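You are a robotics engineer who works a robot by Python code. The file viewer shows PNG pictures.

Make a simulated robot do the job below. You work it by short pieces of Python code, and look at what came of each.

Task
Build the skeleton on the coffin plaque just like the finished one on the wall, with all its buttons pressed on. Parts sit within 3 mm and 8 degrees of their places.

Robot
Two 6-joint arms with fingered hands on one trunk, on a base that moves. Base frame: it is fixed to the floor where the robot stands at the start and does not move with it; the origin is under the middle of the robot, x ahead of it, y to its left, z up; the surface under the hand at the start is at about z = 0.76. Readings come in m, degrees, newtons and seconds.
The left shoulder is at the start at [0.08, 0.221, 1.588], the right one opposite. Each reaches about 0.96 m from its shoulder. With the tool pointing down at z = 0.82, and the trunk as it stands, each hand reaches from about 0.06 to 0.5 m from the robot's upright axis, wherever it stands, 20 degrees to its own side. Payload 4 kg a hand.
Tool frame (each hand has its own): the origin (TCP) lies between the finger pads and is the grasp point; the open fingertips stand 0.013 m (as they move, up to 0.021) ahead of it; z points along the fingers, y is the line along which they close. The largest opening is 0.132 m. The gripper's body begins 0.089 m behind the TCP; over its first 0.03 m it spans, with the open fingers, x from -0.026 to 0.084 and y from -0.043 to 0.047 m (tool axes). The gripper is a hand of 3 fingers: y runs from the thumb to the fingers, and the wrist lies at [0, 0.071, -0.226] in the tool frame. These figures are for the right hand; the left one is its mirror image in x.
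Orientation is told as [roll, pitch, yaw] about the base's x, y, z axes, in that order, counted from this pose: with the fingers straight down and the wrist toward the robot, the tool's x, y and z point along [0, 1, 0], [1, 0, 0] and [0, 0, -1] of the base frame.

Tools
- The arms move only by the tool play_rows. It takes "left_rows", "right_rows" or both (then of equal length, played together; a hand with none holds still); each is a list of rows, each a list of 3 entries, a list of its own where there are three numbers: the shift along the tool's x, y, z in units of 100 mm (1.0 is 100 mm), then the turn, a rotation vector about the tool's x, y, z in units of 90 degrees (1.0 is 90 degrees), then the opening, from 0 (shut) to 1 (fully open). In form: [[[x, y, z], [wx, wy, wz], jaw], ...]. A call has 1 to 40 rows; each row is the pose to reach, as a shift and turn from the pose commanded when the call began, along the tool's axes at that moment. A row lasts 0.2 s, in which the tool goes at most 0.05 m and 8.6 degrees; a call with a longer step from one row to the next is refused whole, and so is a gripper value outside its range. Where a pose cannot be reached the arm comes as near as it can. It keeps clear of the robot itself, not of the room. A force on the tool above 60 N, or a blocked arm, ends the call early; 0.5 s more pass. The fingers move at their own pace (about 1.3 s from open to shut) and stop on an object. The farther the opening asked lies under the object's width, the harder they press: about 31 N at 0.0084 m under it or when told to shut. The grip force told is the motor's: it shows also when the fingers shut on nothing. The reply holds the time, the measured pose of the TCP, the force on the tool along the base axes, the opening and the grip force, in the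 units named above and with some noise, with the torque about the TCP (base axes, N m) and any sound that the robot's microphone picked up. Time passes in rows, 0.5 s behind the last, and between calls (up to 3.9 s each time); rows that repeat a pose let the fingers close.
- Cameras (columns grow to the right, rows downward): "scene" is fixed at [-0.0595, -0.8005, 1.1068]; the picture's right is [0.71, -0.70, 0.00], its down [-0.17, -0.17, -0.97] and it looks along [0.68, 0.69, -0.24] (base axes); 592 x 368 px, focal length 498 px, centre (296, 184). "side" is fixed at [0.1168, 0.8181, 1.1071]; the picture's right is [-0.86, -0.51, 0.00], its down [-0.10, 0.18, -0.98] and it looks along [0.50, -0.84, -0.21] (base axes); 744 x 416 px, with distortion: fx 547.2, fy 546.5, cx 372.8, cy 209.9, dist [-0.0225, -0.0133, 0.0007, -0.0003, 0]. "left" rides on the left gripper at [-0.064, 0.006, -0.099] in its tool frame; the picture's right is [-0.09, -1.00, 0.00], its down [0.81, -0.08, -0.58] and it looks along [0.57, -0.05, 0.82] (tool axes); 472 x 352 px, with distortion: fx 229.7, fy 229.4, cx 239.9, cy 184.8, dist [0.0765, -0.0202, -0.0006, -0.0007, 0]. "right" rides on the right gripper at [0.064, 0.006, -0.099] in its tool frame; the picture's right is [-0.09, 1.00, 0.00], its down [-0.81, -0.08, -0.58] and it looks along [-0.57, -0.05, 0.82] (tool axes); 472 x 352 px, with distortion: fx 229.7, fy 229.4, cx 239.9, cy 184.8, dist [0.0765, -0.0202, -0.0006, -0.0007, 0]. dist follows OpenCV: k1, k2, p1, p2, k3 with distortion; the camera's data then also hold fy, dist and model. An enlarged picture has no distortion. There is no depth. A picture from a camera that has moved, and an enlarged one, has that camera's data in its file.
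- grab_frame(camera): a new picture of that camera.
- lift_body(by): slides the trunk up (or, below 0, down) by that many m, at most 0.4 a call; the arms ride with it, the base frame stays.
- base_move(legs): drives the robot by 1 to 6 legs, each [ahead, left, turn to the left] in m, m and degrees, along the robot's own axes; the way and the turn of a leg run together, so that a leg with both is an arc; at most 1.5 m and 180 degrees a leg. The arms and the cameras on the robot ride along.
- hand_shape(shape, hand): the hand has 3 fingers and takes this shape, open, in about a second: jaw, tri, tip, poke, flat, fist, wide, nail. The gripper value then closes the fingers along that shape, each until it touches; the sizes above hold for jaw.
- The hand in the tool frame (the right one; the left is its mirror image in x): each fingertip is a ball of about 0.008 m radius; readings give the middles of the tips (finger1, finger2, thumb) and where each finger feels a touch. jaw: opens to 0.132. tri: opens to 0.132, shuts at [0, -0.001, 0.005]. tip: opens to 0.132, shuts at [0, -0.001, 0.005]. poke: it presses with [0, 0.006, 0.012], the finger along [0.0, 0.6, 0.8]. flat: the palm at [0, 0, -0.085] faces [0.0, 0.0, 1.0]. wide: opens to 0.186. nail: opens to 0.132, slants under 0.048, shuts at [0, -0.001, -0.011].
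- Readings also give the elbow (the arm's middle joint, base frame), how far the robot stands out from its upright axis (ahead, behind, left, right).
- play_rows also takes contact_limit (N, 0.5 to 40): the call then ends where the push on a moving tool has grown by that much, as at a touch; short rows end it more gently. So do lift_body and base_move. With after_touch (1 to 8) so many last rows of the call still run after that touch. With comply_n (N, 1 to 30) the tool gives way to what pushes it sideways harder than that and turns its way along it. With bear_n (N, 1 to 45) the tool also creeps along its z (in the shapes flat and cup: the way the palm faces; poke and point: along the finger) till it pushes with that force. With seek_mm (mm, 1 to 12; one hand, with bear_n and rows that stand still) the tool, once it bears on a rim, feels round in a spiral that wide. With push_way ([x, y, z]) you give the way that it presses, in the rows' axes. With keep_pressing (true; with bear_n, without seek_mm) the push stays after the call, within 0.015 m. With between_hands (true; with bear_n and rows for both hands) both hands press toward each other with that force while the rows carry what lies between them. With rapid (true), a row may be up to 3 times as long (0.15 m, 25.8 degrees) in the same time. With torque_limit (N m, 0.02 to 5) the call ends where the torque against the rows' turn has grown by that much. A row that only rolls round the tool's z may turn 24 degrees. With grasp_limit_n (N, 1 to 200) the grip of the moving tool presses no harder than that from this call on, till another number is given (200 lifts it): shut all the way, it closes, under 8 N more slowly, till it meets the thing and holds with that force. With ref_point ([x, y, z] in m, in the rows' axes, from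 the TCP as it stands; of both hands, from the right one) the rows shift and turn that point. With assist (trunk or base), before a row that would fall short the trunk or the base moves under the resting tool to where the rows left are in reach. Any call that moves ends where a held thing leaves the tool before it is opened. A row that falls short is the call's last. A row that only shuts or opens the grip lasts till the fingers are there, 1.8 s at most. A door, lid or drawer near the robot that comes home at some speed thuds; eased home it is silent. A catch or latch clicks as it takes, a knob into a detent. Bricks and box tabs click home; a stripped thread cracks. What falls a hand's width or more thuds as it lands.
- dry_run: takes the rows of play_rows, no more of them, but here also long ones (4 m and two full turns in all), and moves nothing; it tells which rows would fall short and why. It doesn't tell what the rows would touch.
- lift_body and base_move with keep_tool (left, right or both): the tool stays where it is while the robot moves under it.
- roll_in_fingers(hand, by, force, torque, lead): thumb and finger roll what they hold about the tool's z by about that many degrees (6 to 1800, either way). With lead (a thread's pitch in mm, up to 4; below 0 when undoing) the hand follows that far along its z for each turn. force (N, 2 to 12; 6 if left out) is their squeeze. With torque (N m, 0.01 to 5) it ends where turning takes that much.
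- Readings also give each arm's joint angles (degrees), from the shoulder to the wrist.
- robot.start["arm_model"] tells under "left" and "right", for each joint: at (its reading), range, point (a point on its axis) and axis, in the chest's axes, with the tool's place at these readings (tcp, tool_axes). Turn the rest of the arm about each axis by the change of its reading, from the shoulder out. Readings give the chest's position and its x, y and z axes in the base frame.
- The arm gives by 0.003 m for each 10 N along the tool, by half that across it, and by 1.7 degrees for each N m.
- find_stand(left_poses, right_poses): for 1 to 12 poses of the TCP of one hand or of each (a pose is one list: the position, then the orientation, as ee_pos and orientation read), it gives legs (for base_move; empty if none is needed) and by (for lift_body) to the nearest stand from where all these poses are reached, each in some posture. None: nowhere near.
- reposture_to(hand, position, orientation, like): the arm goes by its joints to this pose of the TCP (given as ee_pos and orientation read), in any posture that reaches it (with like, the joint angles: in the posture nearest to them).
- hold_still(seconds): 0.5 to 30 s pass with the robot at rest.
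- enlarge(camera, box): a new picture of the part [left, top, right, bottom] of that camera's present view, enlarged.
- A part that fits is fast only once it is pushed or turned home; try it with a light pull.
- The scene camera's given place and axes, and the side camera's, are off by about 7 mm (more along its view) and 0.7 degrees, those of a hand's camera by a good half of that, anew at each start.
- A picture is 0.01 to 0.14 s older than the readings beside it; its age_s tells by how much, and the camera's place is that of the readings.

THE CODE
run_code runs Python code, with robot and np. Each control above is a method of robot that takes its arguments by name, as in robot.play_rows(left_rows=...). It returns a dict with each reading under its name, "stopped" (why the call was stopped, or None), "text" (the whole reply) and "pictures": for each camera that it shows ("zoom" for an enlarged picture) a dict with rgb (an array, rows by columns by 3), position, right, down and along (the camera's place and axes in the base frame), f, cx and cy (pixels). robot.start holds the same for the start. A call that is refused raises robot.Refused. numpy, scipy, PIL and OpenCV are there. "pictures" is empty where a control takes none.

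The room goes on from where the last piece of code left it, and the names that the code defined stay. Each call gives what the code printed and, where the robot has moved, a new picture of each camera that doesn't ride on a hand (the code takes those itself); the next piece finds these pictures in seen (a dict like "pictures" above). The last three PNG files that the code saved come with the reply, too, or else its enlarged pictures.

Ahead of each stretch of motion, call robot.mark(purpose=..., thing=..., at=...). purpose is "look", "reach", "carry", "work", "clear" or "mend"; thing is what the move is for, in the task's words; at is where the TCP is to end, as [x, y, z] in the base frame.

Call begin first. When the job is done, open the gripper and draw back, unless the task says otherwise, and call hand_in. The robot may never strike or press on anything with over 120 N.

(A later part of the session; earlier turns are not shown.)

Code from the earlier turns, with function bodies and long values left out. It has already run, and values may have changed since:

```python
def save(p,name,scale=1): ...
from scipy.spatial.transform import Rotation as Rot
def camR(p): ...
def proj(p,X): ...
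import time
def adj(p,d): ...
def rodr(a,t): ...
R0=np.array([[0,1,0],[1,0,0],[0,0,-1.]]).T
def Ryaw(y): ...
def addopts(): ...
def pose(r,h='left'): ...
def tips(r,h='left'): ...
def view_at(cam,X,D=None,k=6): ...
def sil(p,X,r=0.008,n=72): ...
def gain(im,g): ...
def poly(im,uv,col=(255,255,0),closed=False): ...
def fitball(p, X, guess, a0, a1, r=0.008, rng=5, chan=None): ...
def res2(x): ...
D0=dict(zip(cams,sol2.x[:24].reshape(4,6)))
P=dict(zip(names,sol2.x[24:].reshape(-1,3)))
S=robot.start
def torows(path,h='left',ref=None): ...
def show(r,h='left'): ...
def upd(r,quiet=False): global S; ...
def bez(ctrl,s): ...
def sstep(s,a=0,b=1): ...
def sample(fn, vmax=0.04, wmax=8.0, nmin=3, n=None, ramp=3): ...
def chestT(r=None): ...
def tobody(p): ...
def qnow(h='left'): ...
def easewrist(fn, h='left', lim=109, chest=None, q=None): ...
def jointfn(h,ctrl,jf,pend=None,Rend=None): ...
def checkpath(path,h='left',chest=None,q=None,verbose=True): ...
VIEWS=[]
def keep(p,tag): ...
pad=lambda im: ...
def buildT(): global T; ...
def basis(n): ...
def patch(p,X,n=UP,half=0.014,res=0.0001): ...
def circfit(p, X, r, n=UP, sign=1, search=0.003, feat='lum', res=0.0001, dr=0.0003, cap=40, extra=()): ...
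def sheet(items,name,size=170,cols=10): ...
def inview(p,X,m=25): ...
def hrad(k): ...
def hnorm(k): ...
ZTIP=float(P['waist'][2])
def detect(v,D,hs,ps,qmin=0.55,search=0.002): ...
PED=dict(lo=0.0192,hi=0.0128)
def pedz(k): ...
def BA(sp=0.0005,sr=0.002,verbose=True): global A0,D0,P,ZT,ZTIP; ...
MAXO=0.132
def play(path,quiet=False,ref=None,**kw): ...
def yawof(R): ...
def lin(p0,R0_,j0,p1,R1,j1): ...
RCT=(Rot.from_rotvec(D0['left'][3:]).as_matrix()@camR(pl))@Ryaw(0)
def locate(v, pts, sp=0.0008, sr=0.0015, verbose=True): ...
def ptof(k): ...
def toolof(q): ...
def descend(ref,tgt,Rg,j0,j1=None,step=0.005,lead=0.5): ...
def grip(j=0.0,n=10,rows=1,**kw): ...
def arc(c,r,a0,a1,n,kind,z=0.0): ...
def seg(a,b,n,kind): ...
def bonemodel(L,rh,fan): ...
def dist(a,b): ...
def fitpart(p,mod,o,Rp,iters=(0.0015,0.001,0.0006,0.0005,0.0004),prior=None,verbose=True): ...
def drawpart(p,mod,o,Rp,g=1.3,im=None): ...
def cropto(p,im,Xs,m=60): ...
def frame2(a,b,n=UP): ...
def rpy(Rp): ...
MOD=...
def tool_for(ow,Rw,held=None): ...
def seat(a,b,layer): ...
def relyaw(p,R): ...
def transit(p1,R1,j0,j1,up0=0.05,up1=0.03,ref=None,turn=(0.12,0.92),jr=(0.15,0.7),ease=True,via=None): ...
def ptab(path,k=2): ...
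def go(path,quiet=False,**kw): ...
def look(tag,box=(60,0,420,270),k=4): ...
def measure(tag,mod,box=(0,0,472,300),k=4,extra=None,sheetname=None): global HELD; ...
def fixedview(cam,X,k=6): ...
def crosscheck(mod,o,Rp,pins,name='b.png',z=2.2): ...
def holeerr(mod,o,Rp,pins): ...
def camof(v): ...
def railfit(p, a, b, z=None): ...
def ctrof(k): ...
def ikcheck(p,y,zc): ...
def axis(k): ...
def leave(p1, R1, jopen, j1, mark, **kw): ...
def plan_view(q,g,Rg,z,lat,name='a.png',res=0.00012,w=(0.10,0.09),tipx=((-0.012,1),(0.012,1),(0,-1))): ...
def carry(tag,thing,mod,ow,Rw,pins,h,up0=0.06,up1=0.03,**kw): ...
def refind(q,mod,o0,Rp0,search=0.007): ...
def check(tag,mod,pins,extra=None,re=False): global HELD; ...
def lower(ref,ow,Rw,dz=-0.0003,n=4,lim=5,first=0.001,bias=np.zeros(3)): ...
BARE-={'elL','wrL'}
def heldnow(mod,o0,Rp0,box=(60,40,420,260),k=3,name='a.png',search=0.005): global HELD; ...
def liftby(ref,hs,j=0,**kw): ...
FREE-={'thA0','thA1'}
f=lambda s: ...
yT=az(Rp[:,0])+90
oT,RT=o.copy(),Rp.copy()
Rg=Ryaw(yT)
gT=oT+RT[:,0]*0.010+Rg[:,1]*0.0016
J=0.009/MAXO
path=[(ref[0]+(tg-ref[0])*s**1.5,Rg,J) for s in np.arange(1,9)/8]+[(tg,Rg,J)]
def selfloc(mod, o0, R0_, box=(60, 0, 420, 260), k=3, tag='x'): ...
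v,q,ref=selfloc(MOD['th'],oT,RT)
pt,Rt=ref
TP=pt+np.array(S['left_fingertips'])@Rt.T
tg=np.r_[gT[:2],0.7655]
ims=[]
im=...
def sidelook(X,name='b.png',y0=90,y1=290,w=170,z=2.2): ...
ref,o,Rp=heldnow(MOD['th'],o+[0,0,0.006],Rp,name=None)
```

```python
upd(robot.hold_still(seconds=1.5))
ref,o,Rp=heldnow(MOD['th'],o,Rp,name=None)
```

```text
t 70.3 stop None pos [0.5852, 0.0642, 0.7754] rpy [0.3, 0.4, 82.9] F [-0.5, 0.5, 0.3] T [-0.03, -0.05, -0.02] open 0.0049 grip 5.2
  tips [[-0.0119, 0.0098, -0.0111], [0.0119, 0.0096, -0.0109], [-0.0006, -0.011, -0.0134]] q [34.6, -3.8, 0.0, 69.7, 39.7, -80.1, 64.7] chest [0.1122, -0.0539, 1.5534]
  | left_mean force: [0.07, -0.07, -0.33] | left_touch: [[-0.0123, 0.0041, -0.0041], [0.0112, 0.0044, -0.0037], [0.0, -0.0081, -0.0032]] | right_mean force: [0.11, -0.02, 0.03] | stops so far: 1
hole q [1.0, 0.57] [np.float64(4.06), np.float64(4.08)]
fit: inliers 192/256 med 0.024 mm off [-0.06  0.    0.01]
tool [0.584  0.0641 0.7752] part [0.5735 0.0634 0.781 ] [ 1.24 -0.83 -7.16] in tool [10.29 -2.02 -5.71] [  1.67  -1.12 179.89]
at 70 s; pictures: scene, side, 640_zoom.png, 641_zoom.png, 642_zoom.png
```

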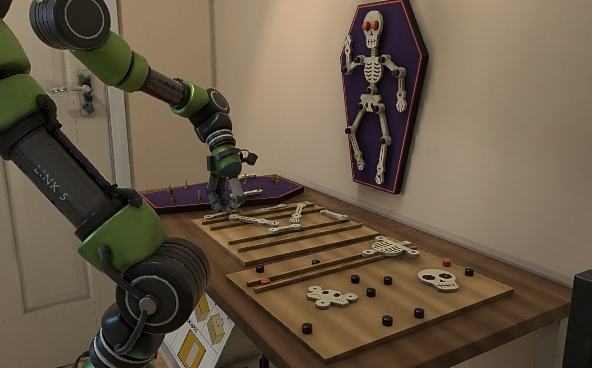

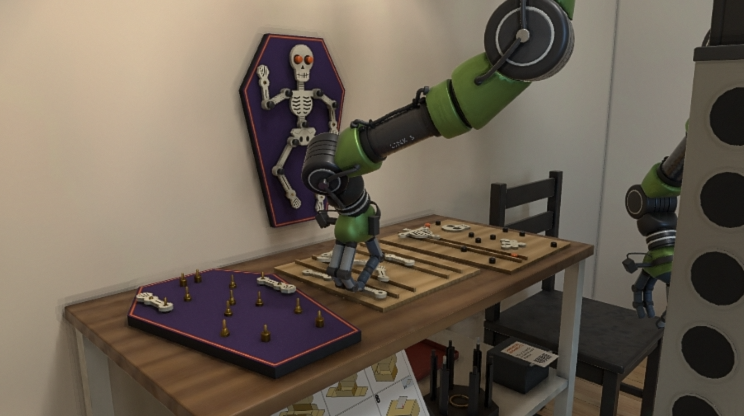

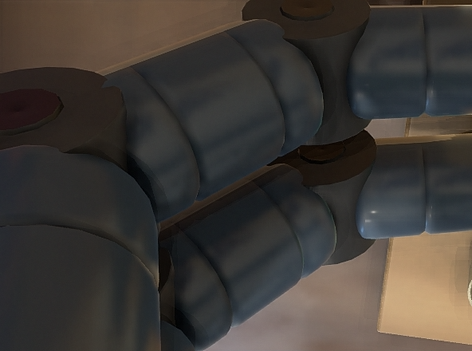

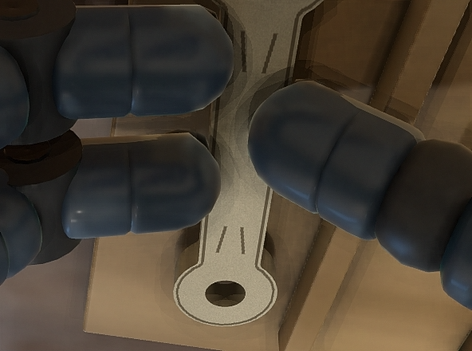

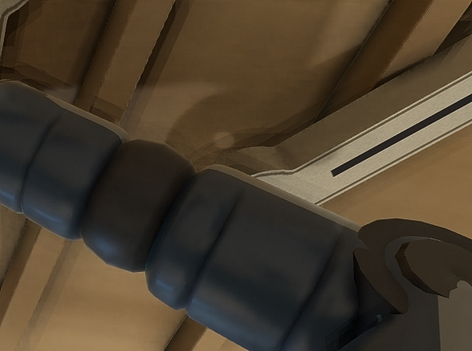

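```python
ow,Rw=seat('knR','hipR',0)
v,q,ref,o,Rp=carry('thR_hover','thigh bone',MOD['th'],ow,Rw,['knR','hipR'],0.023,up0=0.055,up1=0.025)
```

```text
[[585, 64, 786, 0, 0, 83], [617, 133, 829, 1, 1, 89], [653, 211, 813, 1, 2, 96], [653, 211, 807, 1, 2, 96]]
rows 8 ikerr 0.0000 margins [ 52.  60.  58. 125.  23. 103.] maxstep [5. 4. 6. 0. 4. 2.] end [ 55.  10.  60.  38. -89.  62.]
t 72.4 stop None pos [0.6534, 0.2095, 0.8072] rpy [1.2, 1.5, 95.8] F [-0.1, -0.6, 0.0] T [0.0, 0.01, 0.0] open 0.005 grip 5.4
  tips [[-0.0119, 0.0098, -0.0111], [0.0116, 0.0088, -0.0106], [-0.0006, -0.011, -0.0134]] q [55.4, 9.7, 0.0, 59.3, 37.9, -88.1, 61.4] chest [0.1129, -0.0528, 1.5517]
  | left_touch: [[-0.0145, 0.004, -0.0047], [0.01, 0.0038, -0.0042], [0.0019, -0.0089, -0.0034]] | left joints allow a turn about the tool's z of: [250.0, -90.0] | stops so far: 1
['p_anR', 'p_hipL', 'p_knL']
locate n 3 dpos [-0.94 -1.   -0.3 ] drot [ 0.02 -0.05 -0.  ] res px [0.3 0.4 0.5]
hole q [1.0, 1.0] [np.float64(4.09), np.float64(4.07)]
fit: inliers 225/256 med 0.018 mm off [-0.04  0.02  0.  ]
slip mm [-0.19 -0.17 -0.33] deg [-0.94  0.46 -0.32]
tool [0.6535 0.2089 0.8064] part [0.6438 0.2059 0.8127] [1.04 0.48 5.93] in tool [10.1 -2.2 -6. ]
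hole-pin mm {'knR': [0.68, -2.05, 8.17], 'hipR': [0.65, -2.03, 7.61]}
at 72 s; pictures: scene, side, b.png
```

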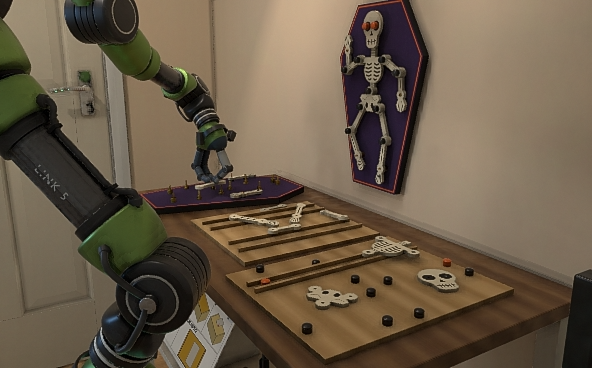

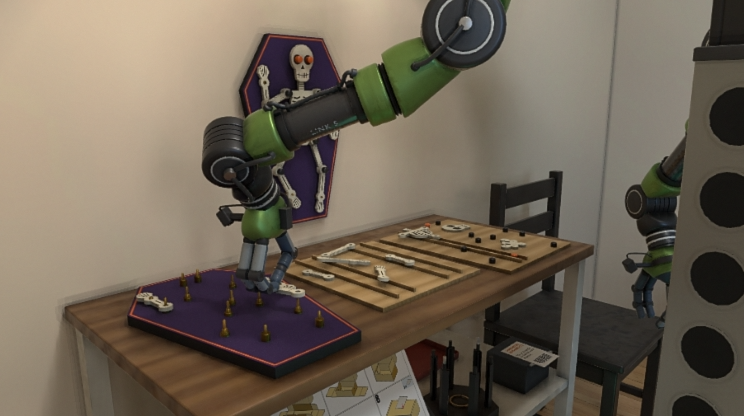

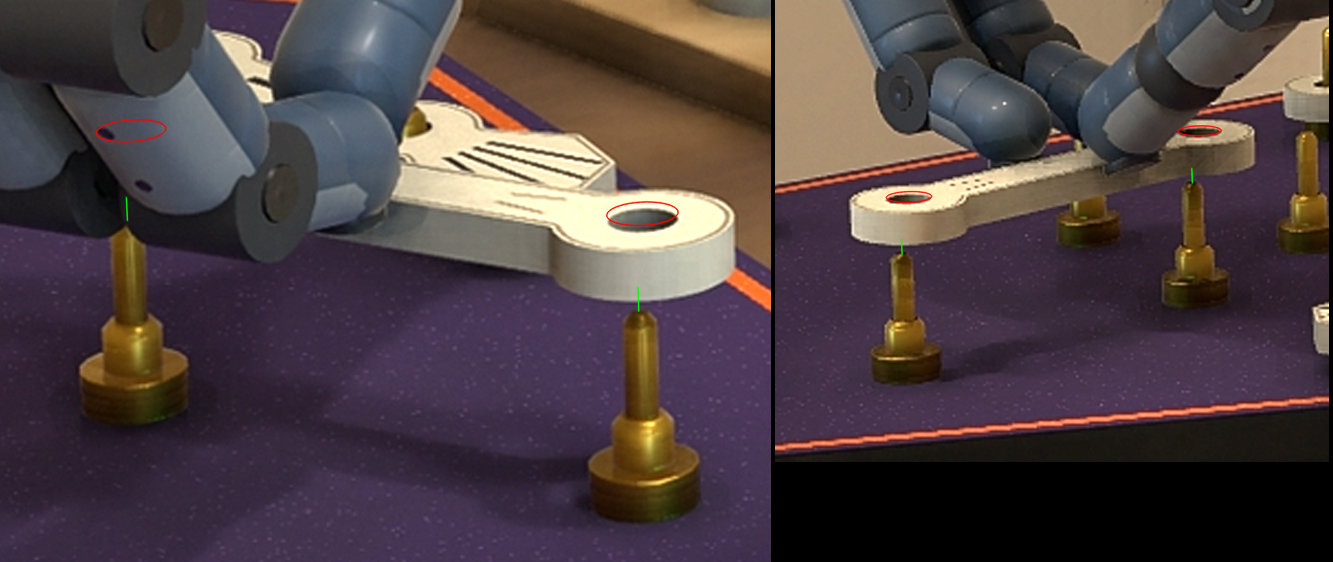

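```python
def insert(ref,ow,Rw,dz=0.0,lim=4,first=0.002,step=0.004,bias=np.zeros(3)):
    p1,R1=tool_for(ow+[0,0,dz]+bias,Rw); z0=ref[0][2]-first; n=max(2,int(np.ceil((z0-p1[2])/step)))
    return play([(np.r_[p1[:2],z],R1,0) for z in np.linspace(z0,p1[2],n+1)],ref=ref,contact_limit=lim)
insert(ref,ow,Rw)
BARE-={'knR','hipR'}
v,q,ref,o,Rp=check('thR_seat',MOD['th'],['knR','hipR']); print('seat z',ow[2])
```

```text
t 74.3 stop None pos [0.6519, 0.2134, 0.7836] rpy [0.6, 2.4, 95.9] F [0.7, -0.4, 0.6] T [0.0, 0.01, -0.01] open 0.005 grip 5.2
  tips [[-0.0119, 0.0098, -0.0111], [0.0116, 0.0088, -0.0106], [-0.0006, -0.011, -0.0134]] q [56.3, 12.0, 0.0, 51.9, 38.6, -84.6, 57.1] chest [0.1131, -0.0526, 1.5517]
  | left_touch: [[-0.0144, 0.0038, -0.0033], [0.0094, 0.0048, -0.0043], [0.0023, -0.0077, -0.0035]] | left joints allow a turn about the tool's z of: [250.0, -100.0] | stops so far: 1
['p_anR', 'p_hipL']
locate n 2 dpos [-0.62 -0.39 -0.85] drot [ 0.02  0.05 -0.04] res px [0.2 0.1]
hole q [0.83, 0.83] [np.float64(4.06), np.float64(4.08)]
fit: inliers 197/256 med 0.023 mm off [-0.03  0.02  0.01]
slip mm [ 0.05 -0.1   0.07] deg [-0.54  0.08 -0.02]
tool [0.6523 0.2114 0.7846] part [0.6424 0.2084 0.7908] [0.86 0.04 5.93] in tool [10.1 -2.3 -6. ]
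hole-pin mm {'knR': [-0.68, 0.46, -14.02], 'hipR': [-0.7, 0.47, -14.02]}
seat z 0.7897145190605963
at 74 s; pictures: scene, side, b.png
```

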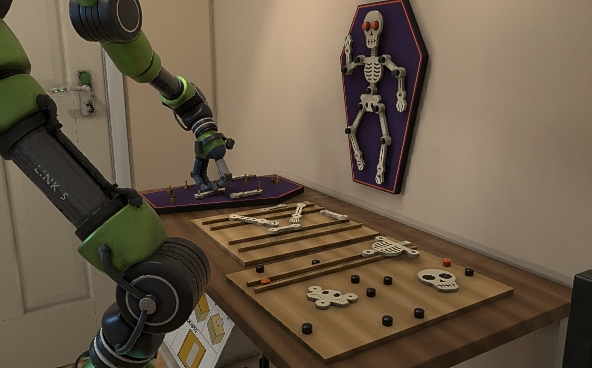

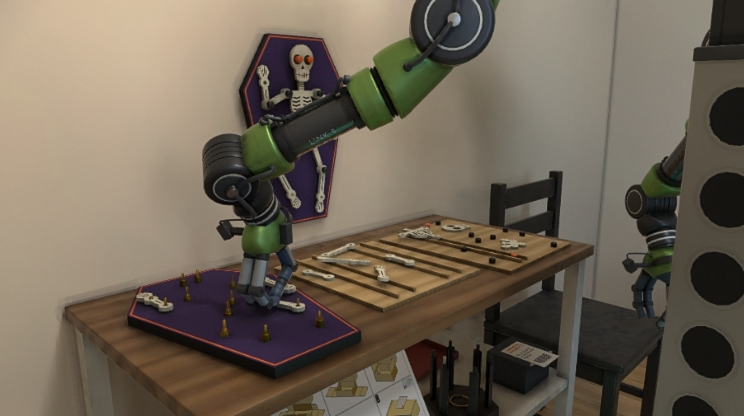

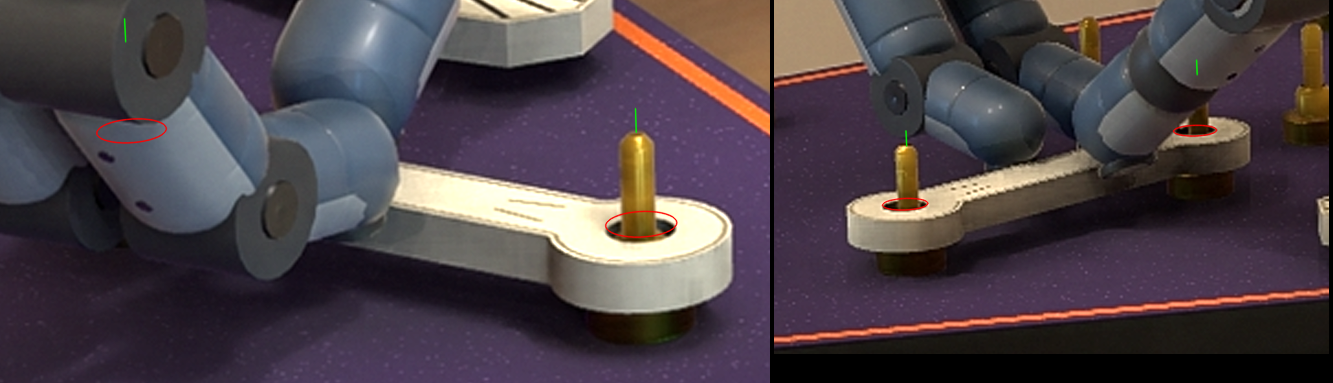

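```python
VIEWS[:]=[v for v in VIEWS if v['tag'] not in ('faL_hover',)]
for v in VIEWS:
    if v['tag'] in('thA_pick3','x'): v['obs']={k:u for k,u in v['obs'].items() if not k.startswith('thA')}
t0=time.time(); BA(sp=0.0009,verbose=False); print(time.time()-t0,D0['left'][:3]*1000,np.degrees(D0['left'][3:]),ZTIP,PED)
print('cam in tool by readings',np.mean([pose(v['S'])[1].T@(camof(v)['position']-pose(v['S'])[0]) for v in VIEWS if v.get('obs')],0)*1000)
print('cam axes', np.degrees(np.mean([Rot.from_matrix((camR(camof(v))@pose(v['S'])[1]).T@RCT).as_rotvec() for v in VIEWS if v.get('obs')],0)))
VT={v['tag']:v for v in VIEWS}
POSE={}
for k,tag in (('shA','thA_pick3'),('shA','thA_high'),('shB','v2'),('shB','thA_high'),('thB','v2'),('uaA','v2'),('uaB','faA_pick')):
    o_,R_=fitpart(camof(VT[tag]),MOD[k[:2]],*frame2(P[k+'0'],P[k+'1'])); print(k,tag,o_,rpy(R_),ctrof(k)); POSE.setdefault(k,(o_,R_))
save(np.zeros((8,8,3)),'a.png')
```

```text
19.431248426437378 [0.054  1.489  2.9711] [0.2409 0.1377 0.1566] 0.8018393393747931 {'lo': np.float64(0.018002548312814823), 'hi': np.float64(0.011738626528974805)}
cam in tool by readings [-61.7128   5.9104 -98.5651]
cam axes [ 0.0092 -0.0304  0.0126]
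fit: inliers 237/240 med 0.031 mm off [-0.04  0.08  0.05]
shA thA_pick3 [ 0.5824 -0.014   0.7832] [  7.52   6.15 -56.02] [ 0.5825 -0.014   0.7834]
fit: inliers 178/240 med 0.021 mm off [-0.03  0.11  0.05]
shA thA_high [ 0.5832 -0.0147  0.7819] [  7.49   5.46 -56.11] [ 0.5825 -0.014   0.7834]
fit: inliers 230/240 med 0.029 mm off [-0.05  0.    0.  ]
shB v2 [ 0.7028 -0.0448  0.7831] [  -5.73    6.63 -144.41] [ 0.7027 -0.0449  0.7834]
fit: inliers 97/240 med 0.035 mm off [-0.08 -0.03 -0.05]
shB thA_high [ 0.7025 -0.0449  0.7835] [  -5.31    6.34 -144.43] [ 0.7027 -0.0449  0.7834]
fit: inliers 135/256 med 0.029 mm off [-0.07  0.03  0.02]
thB v2 [ 0.7437 -0.1105  0.7819] [ 0.99  5.09 75.67] [ 0.7445 -0.1106  0.7802]
fit: inliers 250/256 med 0.018 mm off [-0.05  0.03  0.03]
uaA v2 [0.6952 0.0301 0.777 ] [-0.97  0.11 -4.45] [0.6956 0.0309 0.7757]
fit: inliers 219/256 med 0.014 mm off [-0.02  0.04  0.03]
uaB faA_pick [ 0.5962 -0.1108  0.7837] [  0.69  -0.46 -14.52] [ 0.5962 -0.1108  0.7837]
at 74 s; pictures: a.png
```

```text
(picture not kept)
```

```python
def restpose(k,roll):
    o_,R_=frame2(P[k+'0'],P[k+'1']); return o_,R_@rodr(np.array([1.,0,0]),np.radians(roll))
def nailgrasp(o_,R_,c,side,top=-0.0068,dy=0.0):
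    # tool pose for a nail pinch at c along the part; side=+1: fingers on the part's +y side
    y=side*R_[:,1]; z=-R_[:,2]; Rg=np.c_[np.cross(y,z),y,z]
    return o_+R_[:,0]*c+y*(0.0003+dy)-z*top,Rg
oS,RS=restpose('shA',7.5); gS,Rg=nailgrasp(oS,RS,0.003,1); print(gS,rpy(Rg@R0.T))
JN=0.016/MAXO
leave(gS-Rg[:,2]*0.013,Rg,0.011/MAXO,JN,dict(purpose='reach',thing='shin bone',at=gS.tolist()),up0=0.05,up1=0.03,jr=(0.3,0.8))
FREE-={'shA0','shA1'}
v,q,ref=selfloc(MOD['sh'],oS,RS,box=(0,0,472,260),tag='shA_pick'); print(ref[0],'to go (tool axes)',Rg.T@(gS-ref[0])*1000,np.degrees(Rot.from_matrix(ref[1].T@Rg).as_rotvec()))
o,Rp=fitpart(q,MOD['sh'],oS,RS); print(o,rpy(Rp)); sidelook(oS)
```

```text
[ 0.5847 -0.0152  0.7764] [ 6.33 -7.45 33.04]
[[652, 213, 784, 1, 2, 96], [641, 175, 825, 1, 1, 88], [615, 89, 831, 3, -3, 64], [592, 8, 824, 6, -6, 41], [584, -17, 789, 6, -7, 33], [584, -17, 789, 6, -7, 33]]
rows 13 ikerr 0.0000 margins [ 51.  66.  51. 125.  14. 109.] maxstep [6. 3. 8. 2. 4. 3.] end [  9.   3.  67.  22. -95.  52.]
t 77.7 stop None pos [0.5838, -0.018, 0.7898] rpy [6.4, -7.3, 33.2] F [-0.5, 0.2, -0.5] T [-0.01, 0.0, 0.0] open 0.0156 grip 0.1
  tips [[-0.0125, 0.0165, -0.0109], [0.0118, 0.0156, -0.0108], [-0.0006, -0.0169, -0.0123]] q [9.4, 3.2, 0.0, 65.7, 22.0, -93.9, 51.6] chest [0.1124, -0.0542, 1.5527]
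  | left joints allow a turn about the tool's z of: [240.0, -110.0] | stops so far: 1
locate n 4 dpos [-1.25 -0.11 -0.09] drot [0.   0.06 0.07] res px [0.3 0.  0.2 0.3]
[ 0.5843 -0.0182  0.7889] to go (tool axes) [ 0.8898  0.3482 12.8063] [0.0344 0.0194 0.1695]
fit: inliers 228/240 med 0.037 mm off [-0.04  0.01  0.01]
[ 0.5825 -0.0139  0.7833] [  6.58   6.35 -56.09]
at 78 s; pictures: scene, side, b.png
```

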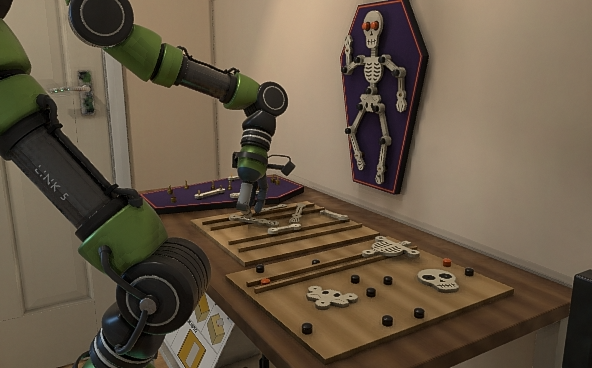

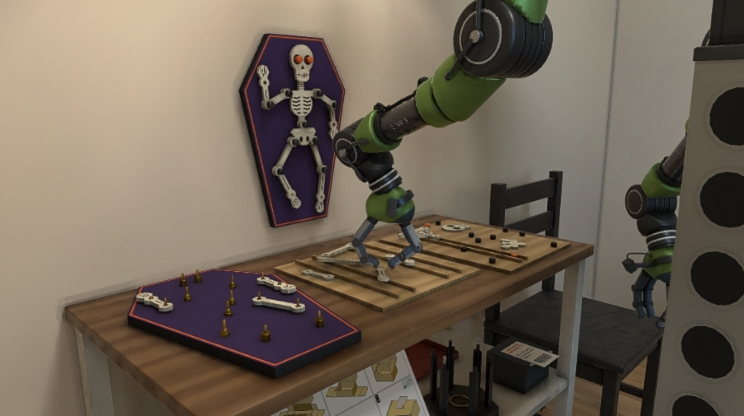

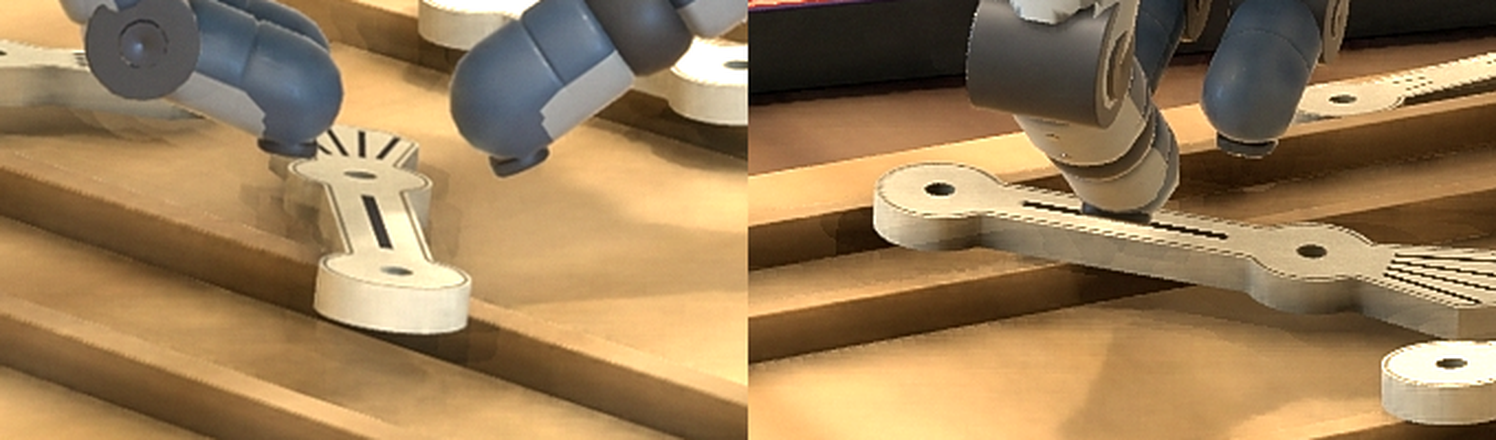

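```python
oS,RS=restpose('shA',7.0); gS,Rg=nailgrasp(oS,RS,0.003,1,top=-0.0074)
play(descend(ref,gS,Rg,JN,step=0.0035),ref=ref,contact_limit=3)
grip(0.0,5)
ref,o,Rp=heldnow(MOD['sh'],oS,RS,name=None); sidelook(oS)
```

```text
t 79.0 stop None pos [0.5848, -0.0152, 0.7761] rpy [6.3, -6.7, 33.3] F [-0.2, 0.0, 0.3] T [-0.03, 0.01, -0.02] open 0.0156 grip 0.0
  tips [[-0.0125, 0.0165, -0.0109], [0.0118, 0.0156, -0.0108], [-0.0006, -0.0169, -0.0123]] q [10.1, 4.7, 0.0, 61.6, 22.2, -92.0, 49.9] chest [0.1122, -0.0543, 1.5527]
  | left joints allow a turn about the tool's z of: [240.0, -110.0] | stops so far: 1
t 80.1 stop None pos [0.5847, -0.0155, 0.7772] rpy [6.3, -6.7, 33.3] F [-0.7, -0.1, 1.9] T [0.01, 0.07, 0.02] open 0.0039 grip 5.2
  tips [[-0.0125, 0.0095, -0.011], [0.0125, 0.01, -0.0113], [0.0004, -0.0099, -0.0131]] q [10.2, 4.6, 0.0, 61.8, 22.1, -92.1, 49.9] chest [0.1123, -0.0543, 1.5527]
  | left_mean force: [-0.12, -0.22, 1.17] | left_touch: [[-0.0104, 0.0054, -0.0034], [0.0124, 0.0046, -0.0047], [-0.0006, -0.0064, -0.004]] | right_mean force: [-0.11, -0.24, -0.1] | left joints allow a turn about the tool's z of: [240.0, -110.0] | stops so far: 1
hole q [1.0, 0.98] [np.float64(2.43), np.float64(2.45)]
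fit: inliers 209/240 med 0.028 mm off [-0.04  0.   -0.06]
tool [ 0.5853 -0.0148  0.7763] part [ 0.5819 -0.0133  0.7824] [  8.13   6.36 -56.39] in tool [ 3.82 -1.27 -5.96] [  1.2    0.1  179.52]
at 80 s; pictures: scene, side, b.png
```

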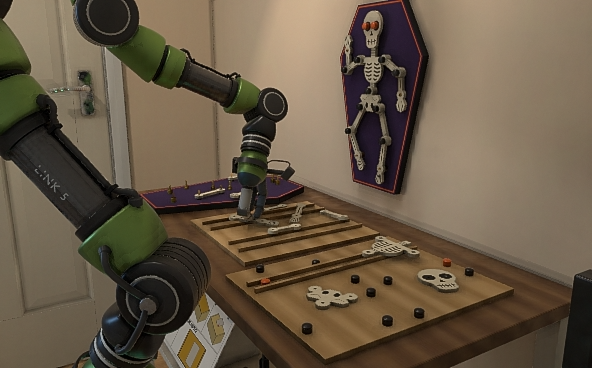

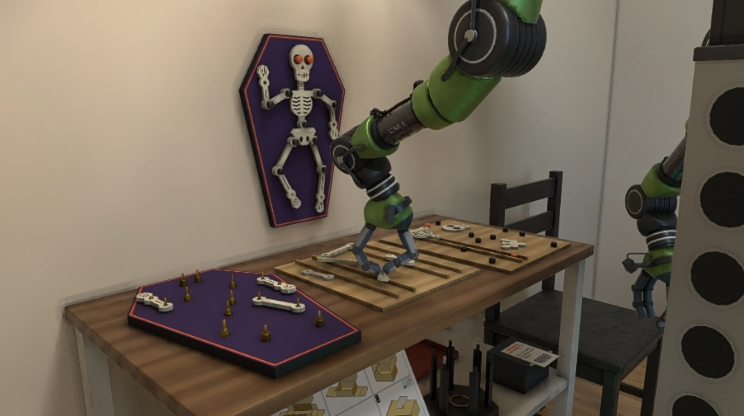

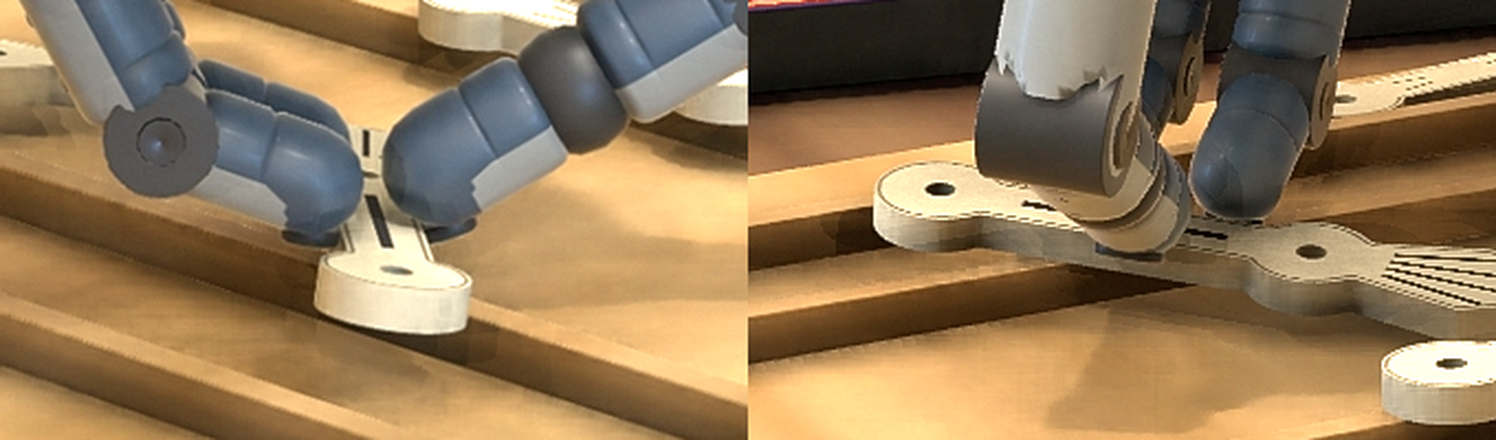

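```python
ow,Rw=seat('knR','anR',1)
v,q,ref,o,Rp=carry('shR_hover','shin bone',MOD['sh'],ow,Rw,['knR','anR'],0.0185,up0=0.055,up1=0.025)
```

```text
[[585, -15, 788, 6, -7, 33], [583, 19, 823, 6, -6, 17], [582, 57, 829, 4, -7, -7], [580, 95, 831, 4, -4, -30], [578, 132, 831, 2, -2, -54], [577, 168, 830, 1, -1, -78], [575, 201, 826, 0, 1, -101], [575, 216, 809, 0, 1, -112], [575, 216, 809, 0, 1, -112]]
rows 22 ikerr 0.0000 margins [ 70.  52.  59. 121.   4.  70.] maxstep [2. 2. 6. 5. 7. 9.] end [  37.  -13.   85.  -43.  -57. -101.]
t 85.1 stop None pos [0.5757, 0.2155, 0.8091] rpy [0.3, 1.3, -111.5] F [0.0, -0.5, 0.2] T [-0.01, -0.02, 0.02] open 0.0015 grip 5.2
  tips [[-0.0126, 0.0099, -0.0099], [0.0115, 0.0096, -0.0101], [-0.0001, -0.0092, -0.0123]] q [37.8, -13.3, 0.0, 84.7, -43.2, -55.6, -100.5] chest [0.1123, -0.0527, 1.5523]
  | left_touch: [[-0.0105, 0.005, -0.0025], [0.0095, 0.005, -0.003], [-0.0005, -0.0071, -0.0025]] | left joints allow a turn about the tool's z of: [40.0, -300.0] | stops so far: 1
['p_anL', 'p_knL', 'p_waist']
locate n 3 dpos [ 0.39 -0.39  0.81] drot [-0.07  0.01 -0.03] res px [0.1 0.1 0.3]
hole q [1.0, 1.0] [np.float64(2.44), np.float64(2.44)]
fit: inliers 209/240 med 0.023 mm off [-0.03  0.01 -0.04]
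slip mm [ 0.15 -0.14  1.1 ] deg [-3.8   0.04 -0.21]
tool [0.5761 0.215  0.8087] part [0.5802 0.2148 0.8136] [  3.55   0.43 158.14] in tool [ 4.  -1.4 -4.9]
hole-pin mm {'knR': [1.48, -0.91, 8.98], 'anR': [1.32, -1.05, 8.49]}
at 85 s; pictures: scene, side, b.png
```

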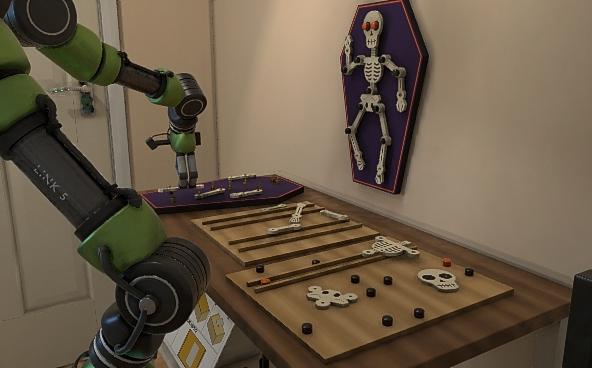

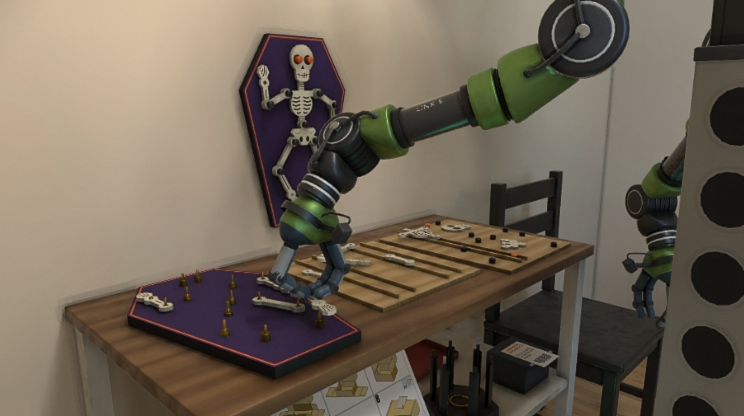

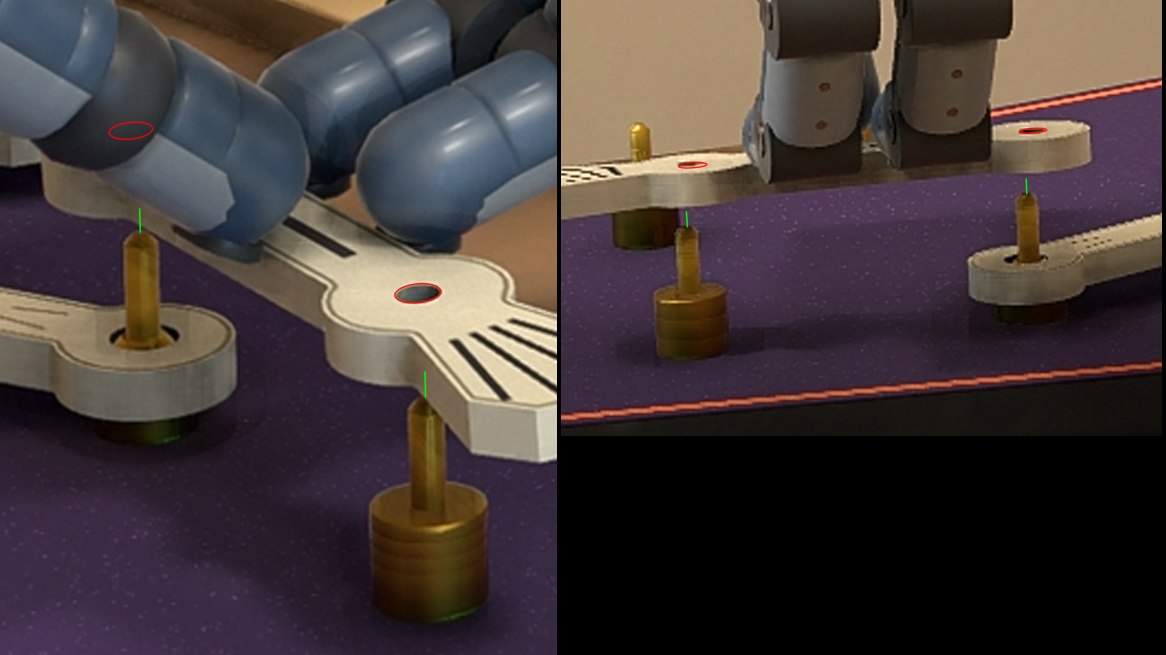

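```python
insert(ref,ow,Rw,dz=0.0003,first=0.0015,step=0.004)
BARE-={'anR'}
v,q,ref,o,Rp=check('shR_seat',MOD['sh'],['knR','anR']); print('seat z',ow[2])
```

```text
t 86.7 stop None pos [0.574, 0.2159, 0.794] rpy [-0.3, 4.8, -112.0] F [0.3, 0.0, 0.4] T [0.04, -0.01, -0.01] open 0.0015 grip 5.5
  tips [[-0.0126, 0.0099, -0.0099], [0.0115, 0.0096, -0.0101], [-0.0001, -0.0092, -0.0123]] q [35.2, -12.7, 0.0, 80.1, -49.8, -54.3, -93.4] chest [0.1124, -0.0527, 1.5523]
  | left_touch: [[-0.012, 0.0054, -0.0029], [0.01, 0.0055, -0.003], [0.0008, -0.0064, -0.0026]] | left joints allow a turn about the tool's z of: [40.0, -300.0] | stops so far: 1
['p_anL', 'p_hipL', 'p_knL']
locate n 3 dpos [-0.07  0.73 -0.47] drot [ 0.   -0.01 -0.04] res px [0.  0.3 0.2]
hole q [0.53, 0.68] [np.float64(2.49), np.float64(2.52)]
fit: inliers 166/240 med 0.035 mm off [ 0.01 -0.02 -0.08]
slip mm [-0.15  0.02 -0.28] deg [ 0.19  0.01 -0.06]
tool [0.5751 0.2158 0.7924] part [0.579  0.2152 0.7977] [ -0.07  -0.16 157.66] in tool [ 3.8 -1.4 -5.1]
hole-pin mm {'knR': [0.24, -0.52, -7.26], 'anR': [0.29, -0.17, -7.1]}
seat z 0.7961007128458183
at 87 s; pictures: scene, side, b.png
```

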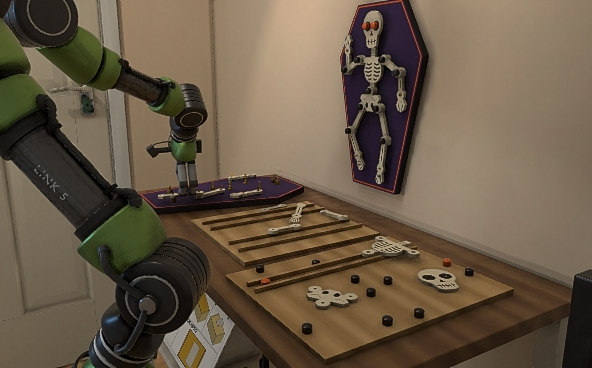

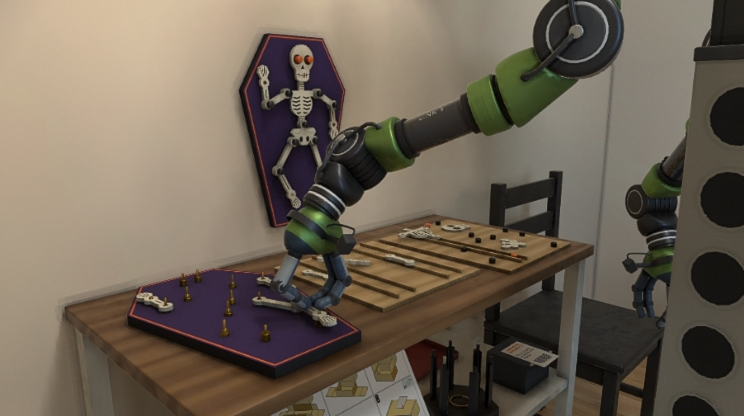

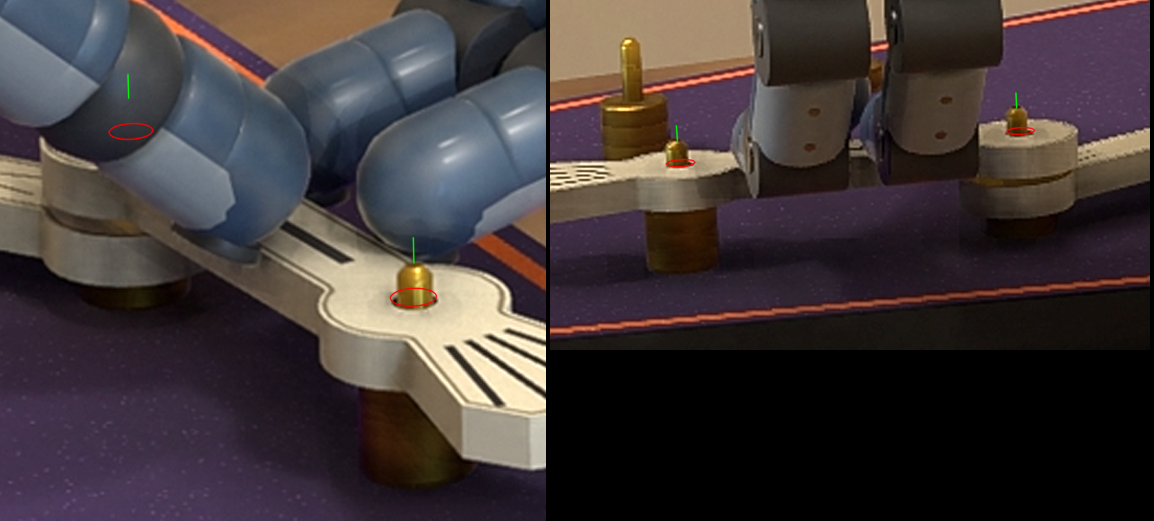

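```python
oS,RS=restpose('thB',0.5); gS,Rg=nailgrasp(oS,RS,0.0,1,top=-0.0074); print(gS,rpy(Rg@R0.T))
leave(gS-Rg[:,2]*0.013,Rg,0.011/MAXO,JN,dict(purpose='reach',thing='second thigh bone',at=gS.tolist()),up0=0.045,up1=0.03,jr=(0.3,0.8))
FREE-={'thB0','thB1'}
v,q,ref=selfloc(MOD['th'],oS,RS,box=(0,0,472,260),tag='thB_pick'); print(ref[0],'to go (tool axes)',Rg.T@(gS-ref[0])*1000,np.degrees(Rot.from_matrix(ref[1].T@Rg).as_rotvec()))
o,Rp=fitpart(q,MOD['th'],oS,RS); print(o,rpy(Rp)); sidelook(oS); sidelook(P['knR']*0.5+P['anR']*0.5-[0,0,0.008],'a.png',w=190,z=2)
```

```text
[ 0.744  -0.1112  0.7729] [  5.8   -0.5  165.32]
[[574, 216, 794, 0, 5, -112], [596, 174, 830, 0, 4, -120], [643, 83, 836, 2, 3, -143], [690, -5, 834, 4, 1, -165], [732, -85, 824, 5, 0, 172], [744, -110, 786, 6, 0, 165], [744, -110, 786, 6, 0, 165]]
rows 16 ikerr 0.0000 margins [ 73.  52.  43. 115.  55.   6.] maxstep [ 5.  5.  9.  7.  5. 10.] end [   5.   18.   45.   -4.  -23. -166.]
t 91.0 stop None pos [0.7456, -0.1093, 0.7821] rpy [5.5, -0.7, 165.2] F [-0.2, 0.0, 0.9] T [0.02, 0.02, 0.0] open 0.0162 grip 0.1
  tips [[-0.011, 0.0159, -0.0107], [0.0119, 0.0161, -0.0115], [0.0004, -0.0172, -0.0128]] q [5.0, 18.2, 0.0, 42.8, -3.7, -21.3, -166.2] chest [0.1122, -0.0537, 1.5526]
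  | left joints allow a turn about the tool's z of: [0.0, 0.0] | stops so far: 1
locate n 3 dpos [-0.31  0.37 -0.89] drot [-0.06  0.02  0.05] res px [0.3 0.7 0.5]
[ 0.7461 -0.11    0.7821] to go (tool axes) [0.772  1.6064 9.4065] [ 0.1301  0.2866 -0.1038]
fit: inliers 250/256 med 0.020 mm off [-0.05  0.01 -0.  ]
[ 0.7445 -0.1104  0.7804] [ 0.14  5.95 75.26]
at 91 s; pictures: scene, side, b.png, a.png
```

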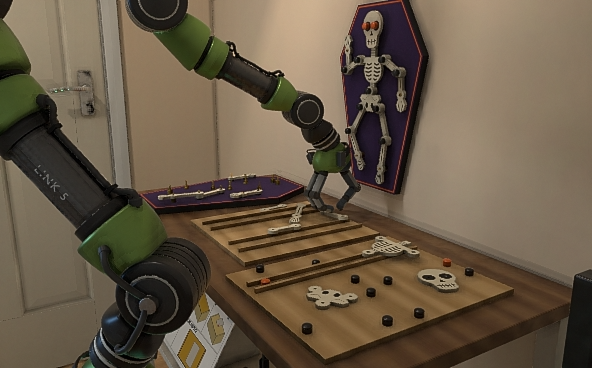

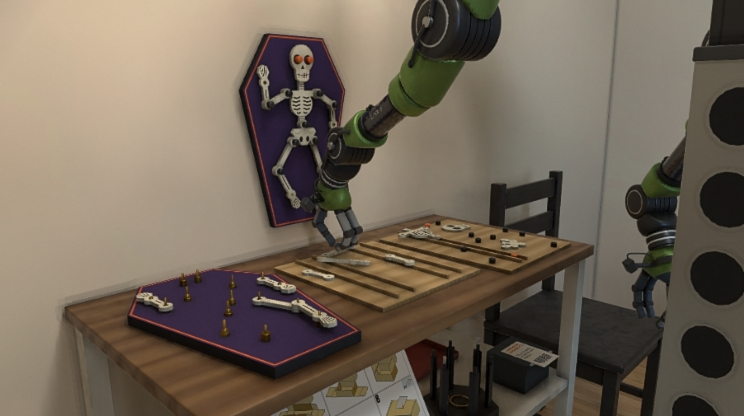

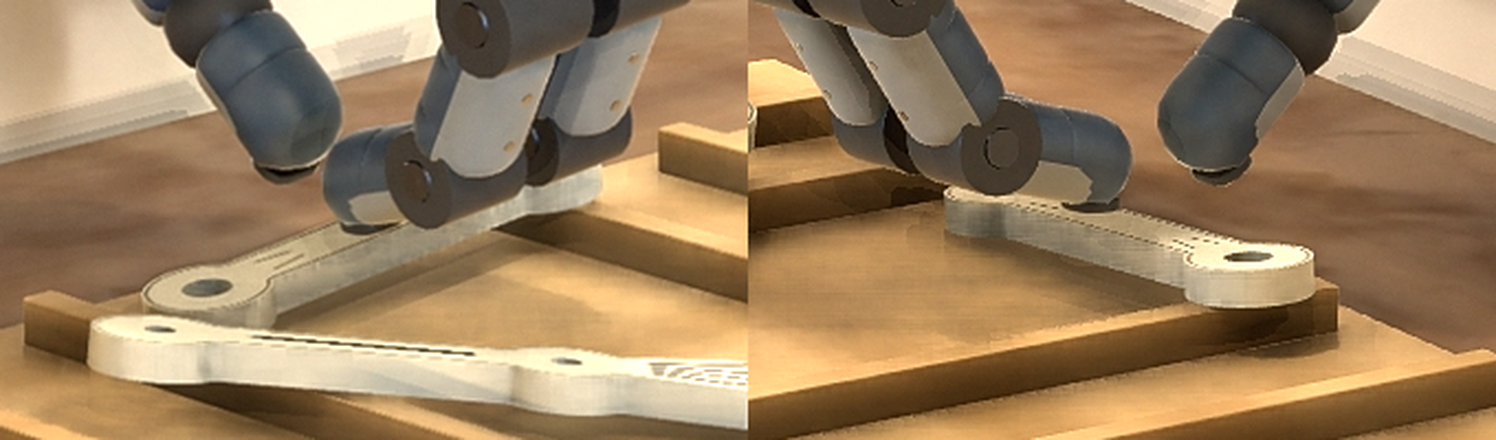

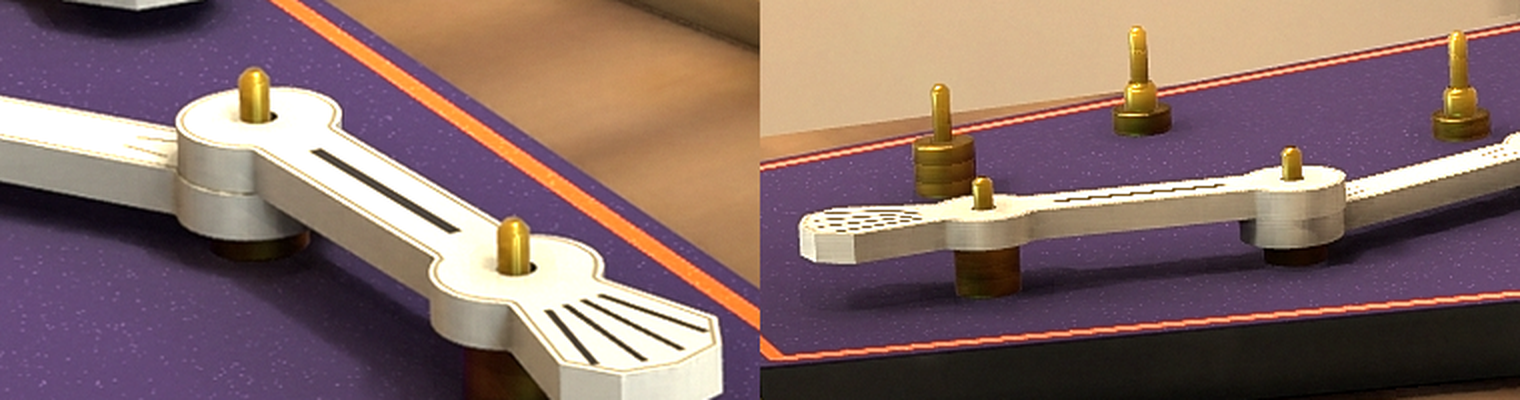

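```python
oS,RS=restpose('thB',0.1); gS,Rg=nailgrasp(oS,RS,0.0,1,top=-0.0076)
play(descend(ref,gS,Rg,JN,step=0.0035),ref=ref,contact_limit=3)
grip(0.0,4.5)
ref,o,Rp=heldnow(MOD['th'],oS,RS,name=None); sidelook(oS,z=1.6)
```

```text
t 92.3 stop None pos [0.7437, -0.1111, 0.7739] rpy [5.8, -0.3, 165.2] F [0.1, 0.2, 0.7] T [0.0, -0.02, 0.02] open 0.0162 grip 0.2
  tips [[-0.011, 0.0159, -0.0107], [0.0119, 0.0161, -0.0115], [0.0004, -0.0172, -0.0128]] q [4.9, 19.2, 0.0, 39.1, -4.0, -18.2, -165.6] chest [0.1125, -0.0538, 1.5526]
  | left joints allow a turn about the tool's z of: [0.0, 0.0] | stops so far: 1
t 93.3 stop None pos [0.7435, -0.1102, 0.7734] rpy [5.8, -0.2, 165.2] F [0.5, 0.2, 2.8] T [-0.02, 0.01, 0.0] open 0.0053 grip 4.2
  tips [[-0.0123, 0.0092, -0.0114], [0.0121, 0.0097, -0.0107], [-0.0003, -0.0099, -0.0127]] q [4.9, 19.2, 0.0, 39.3, -4.0, -18.3, -165.7] chest [0.1122, -0.0538, 1.5526]
  | left_mean force: [0.08, 0.28, 1.12] | left_touch: [[-0.0105, 0.0048, -0.0042], [0.0117, 0.0049, -0.0042], [-0.0016, -0.0075, -0.0049]] | right_mean force: [0.1, 0.14, -0.16] | left joints allow a turn about the tool's z of: [0.0, 0.0] | stops so far: 1
hole q [1.0, 0.86] [np.float64(4.07), np.float64(4.07)]
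fit: inliers 223/256 med 0.023 mm off [-0.04  0.01  0.  ]
tool [ 0.7447 -0.1111  0.7734] part [ 0.746  -0.1112  0.7805] [ 0.17  5.89 74.42] in tool [ 0.46 -1.27 -7.05] [  0.17   0.26 179.27]
at 93 s; pictures: scene, side, b.png
```

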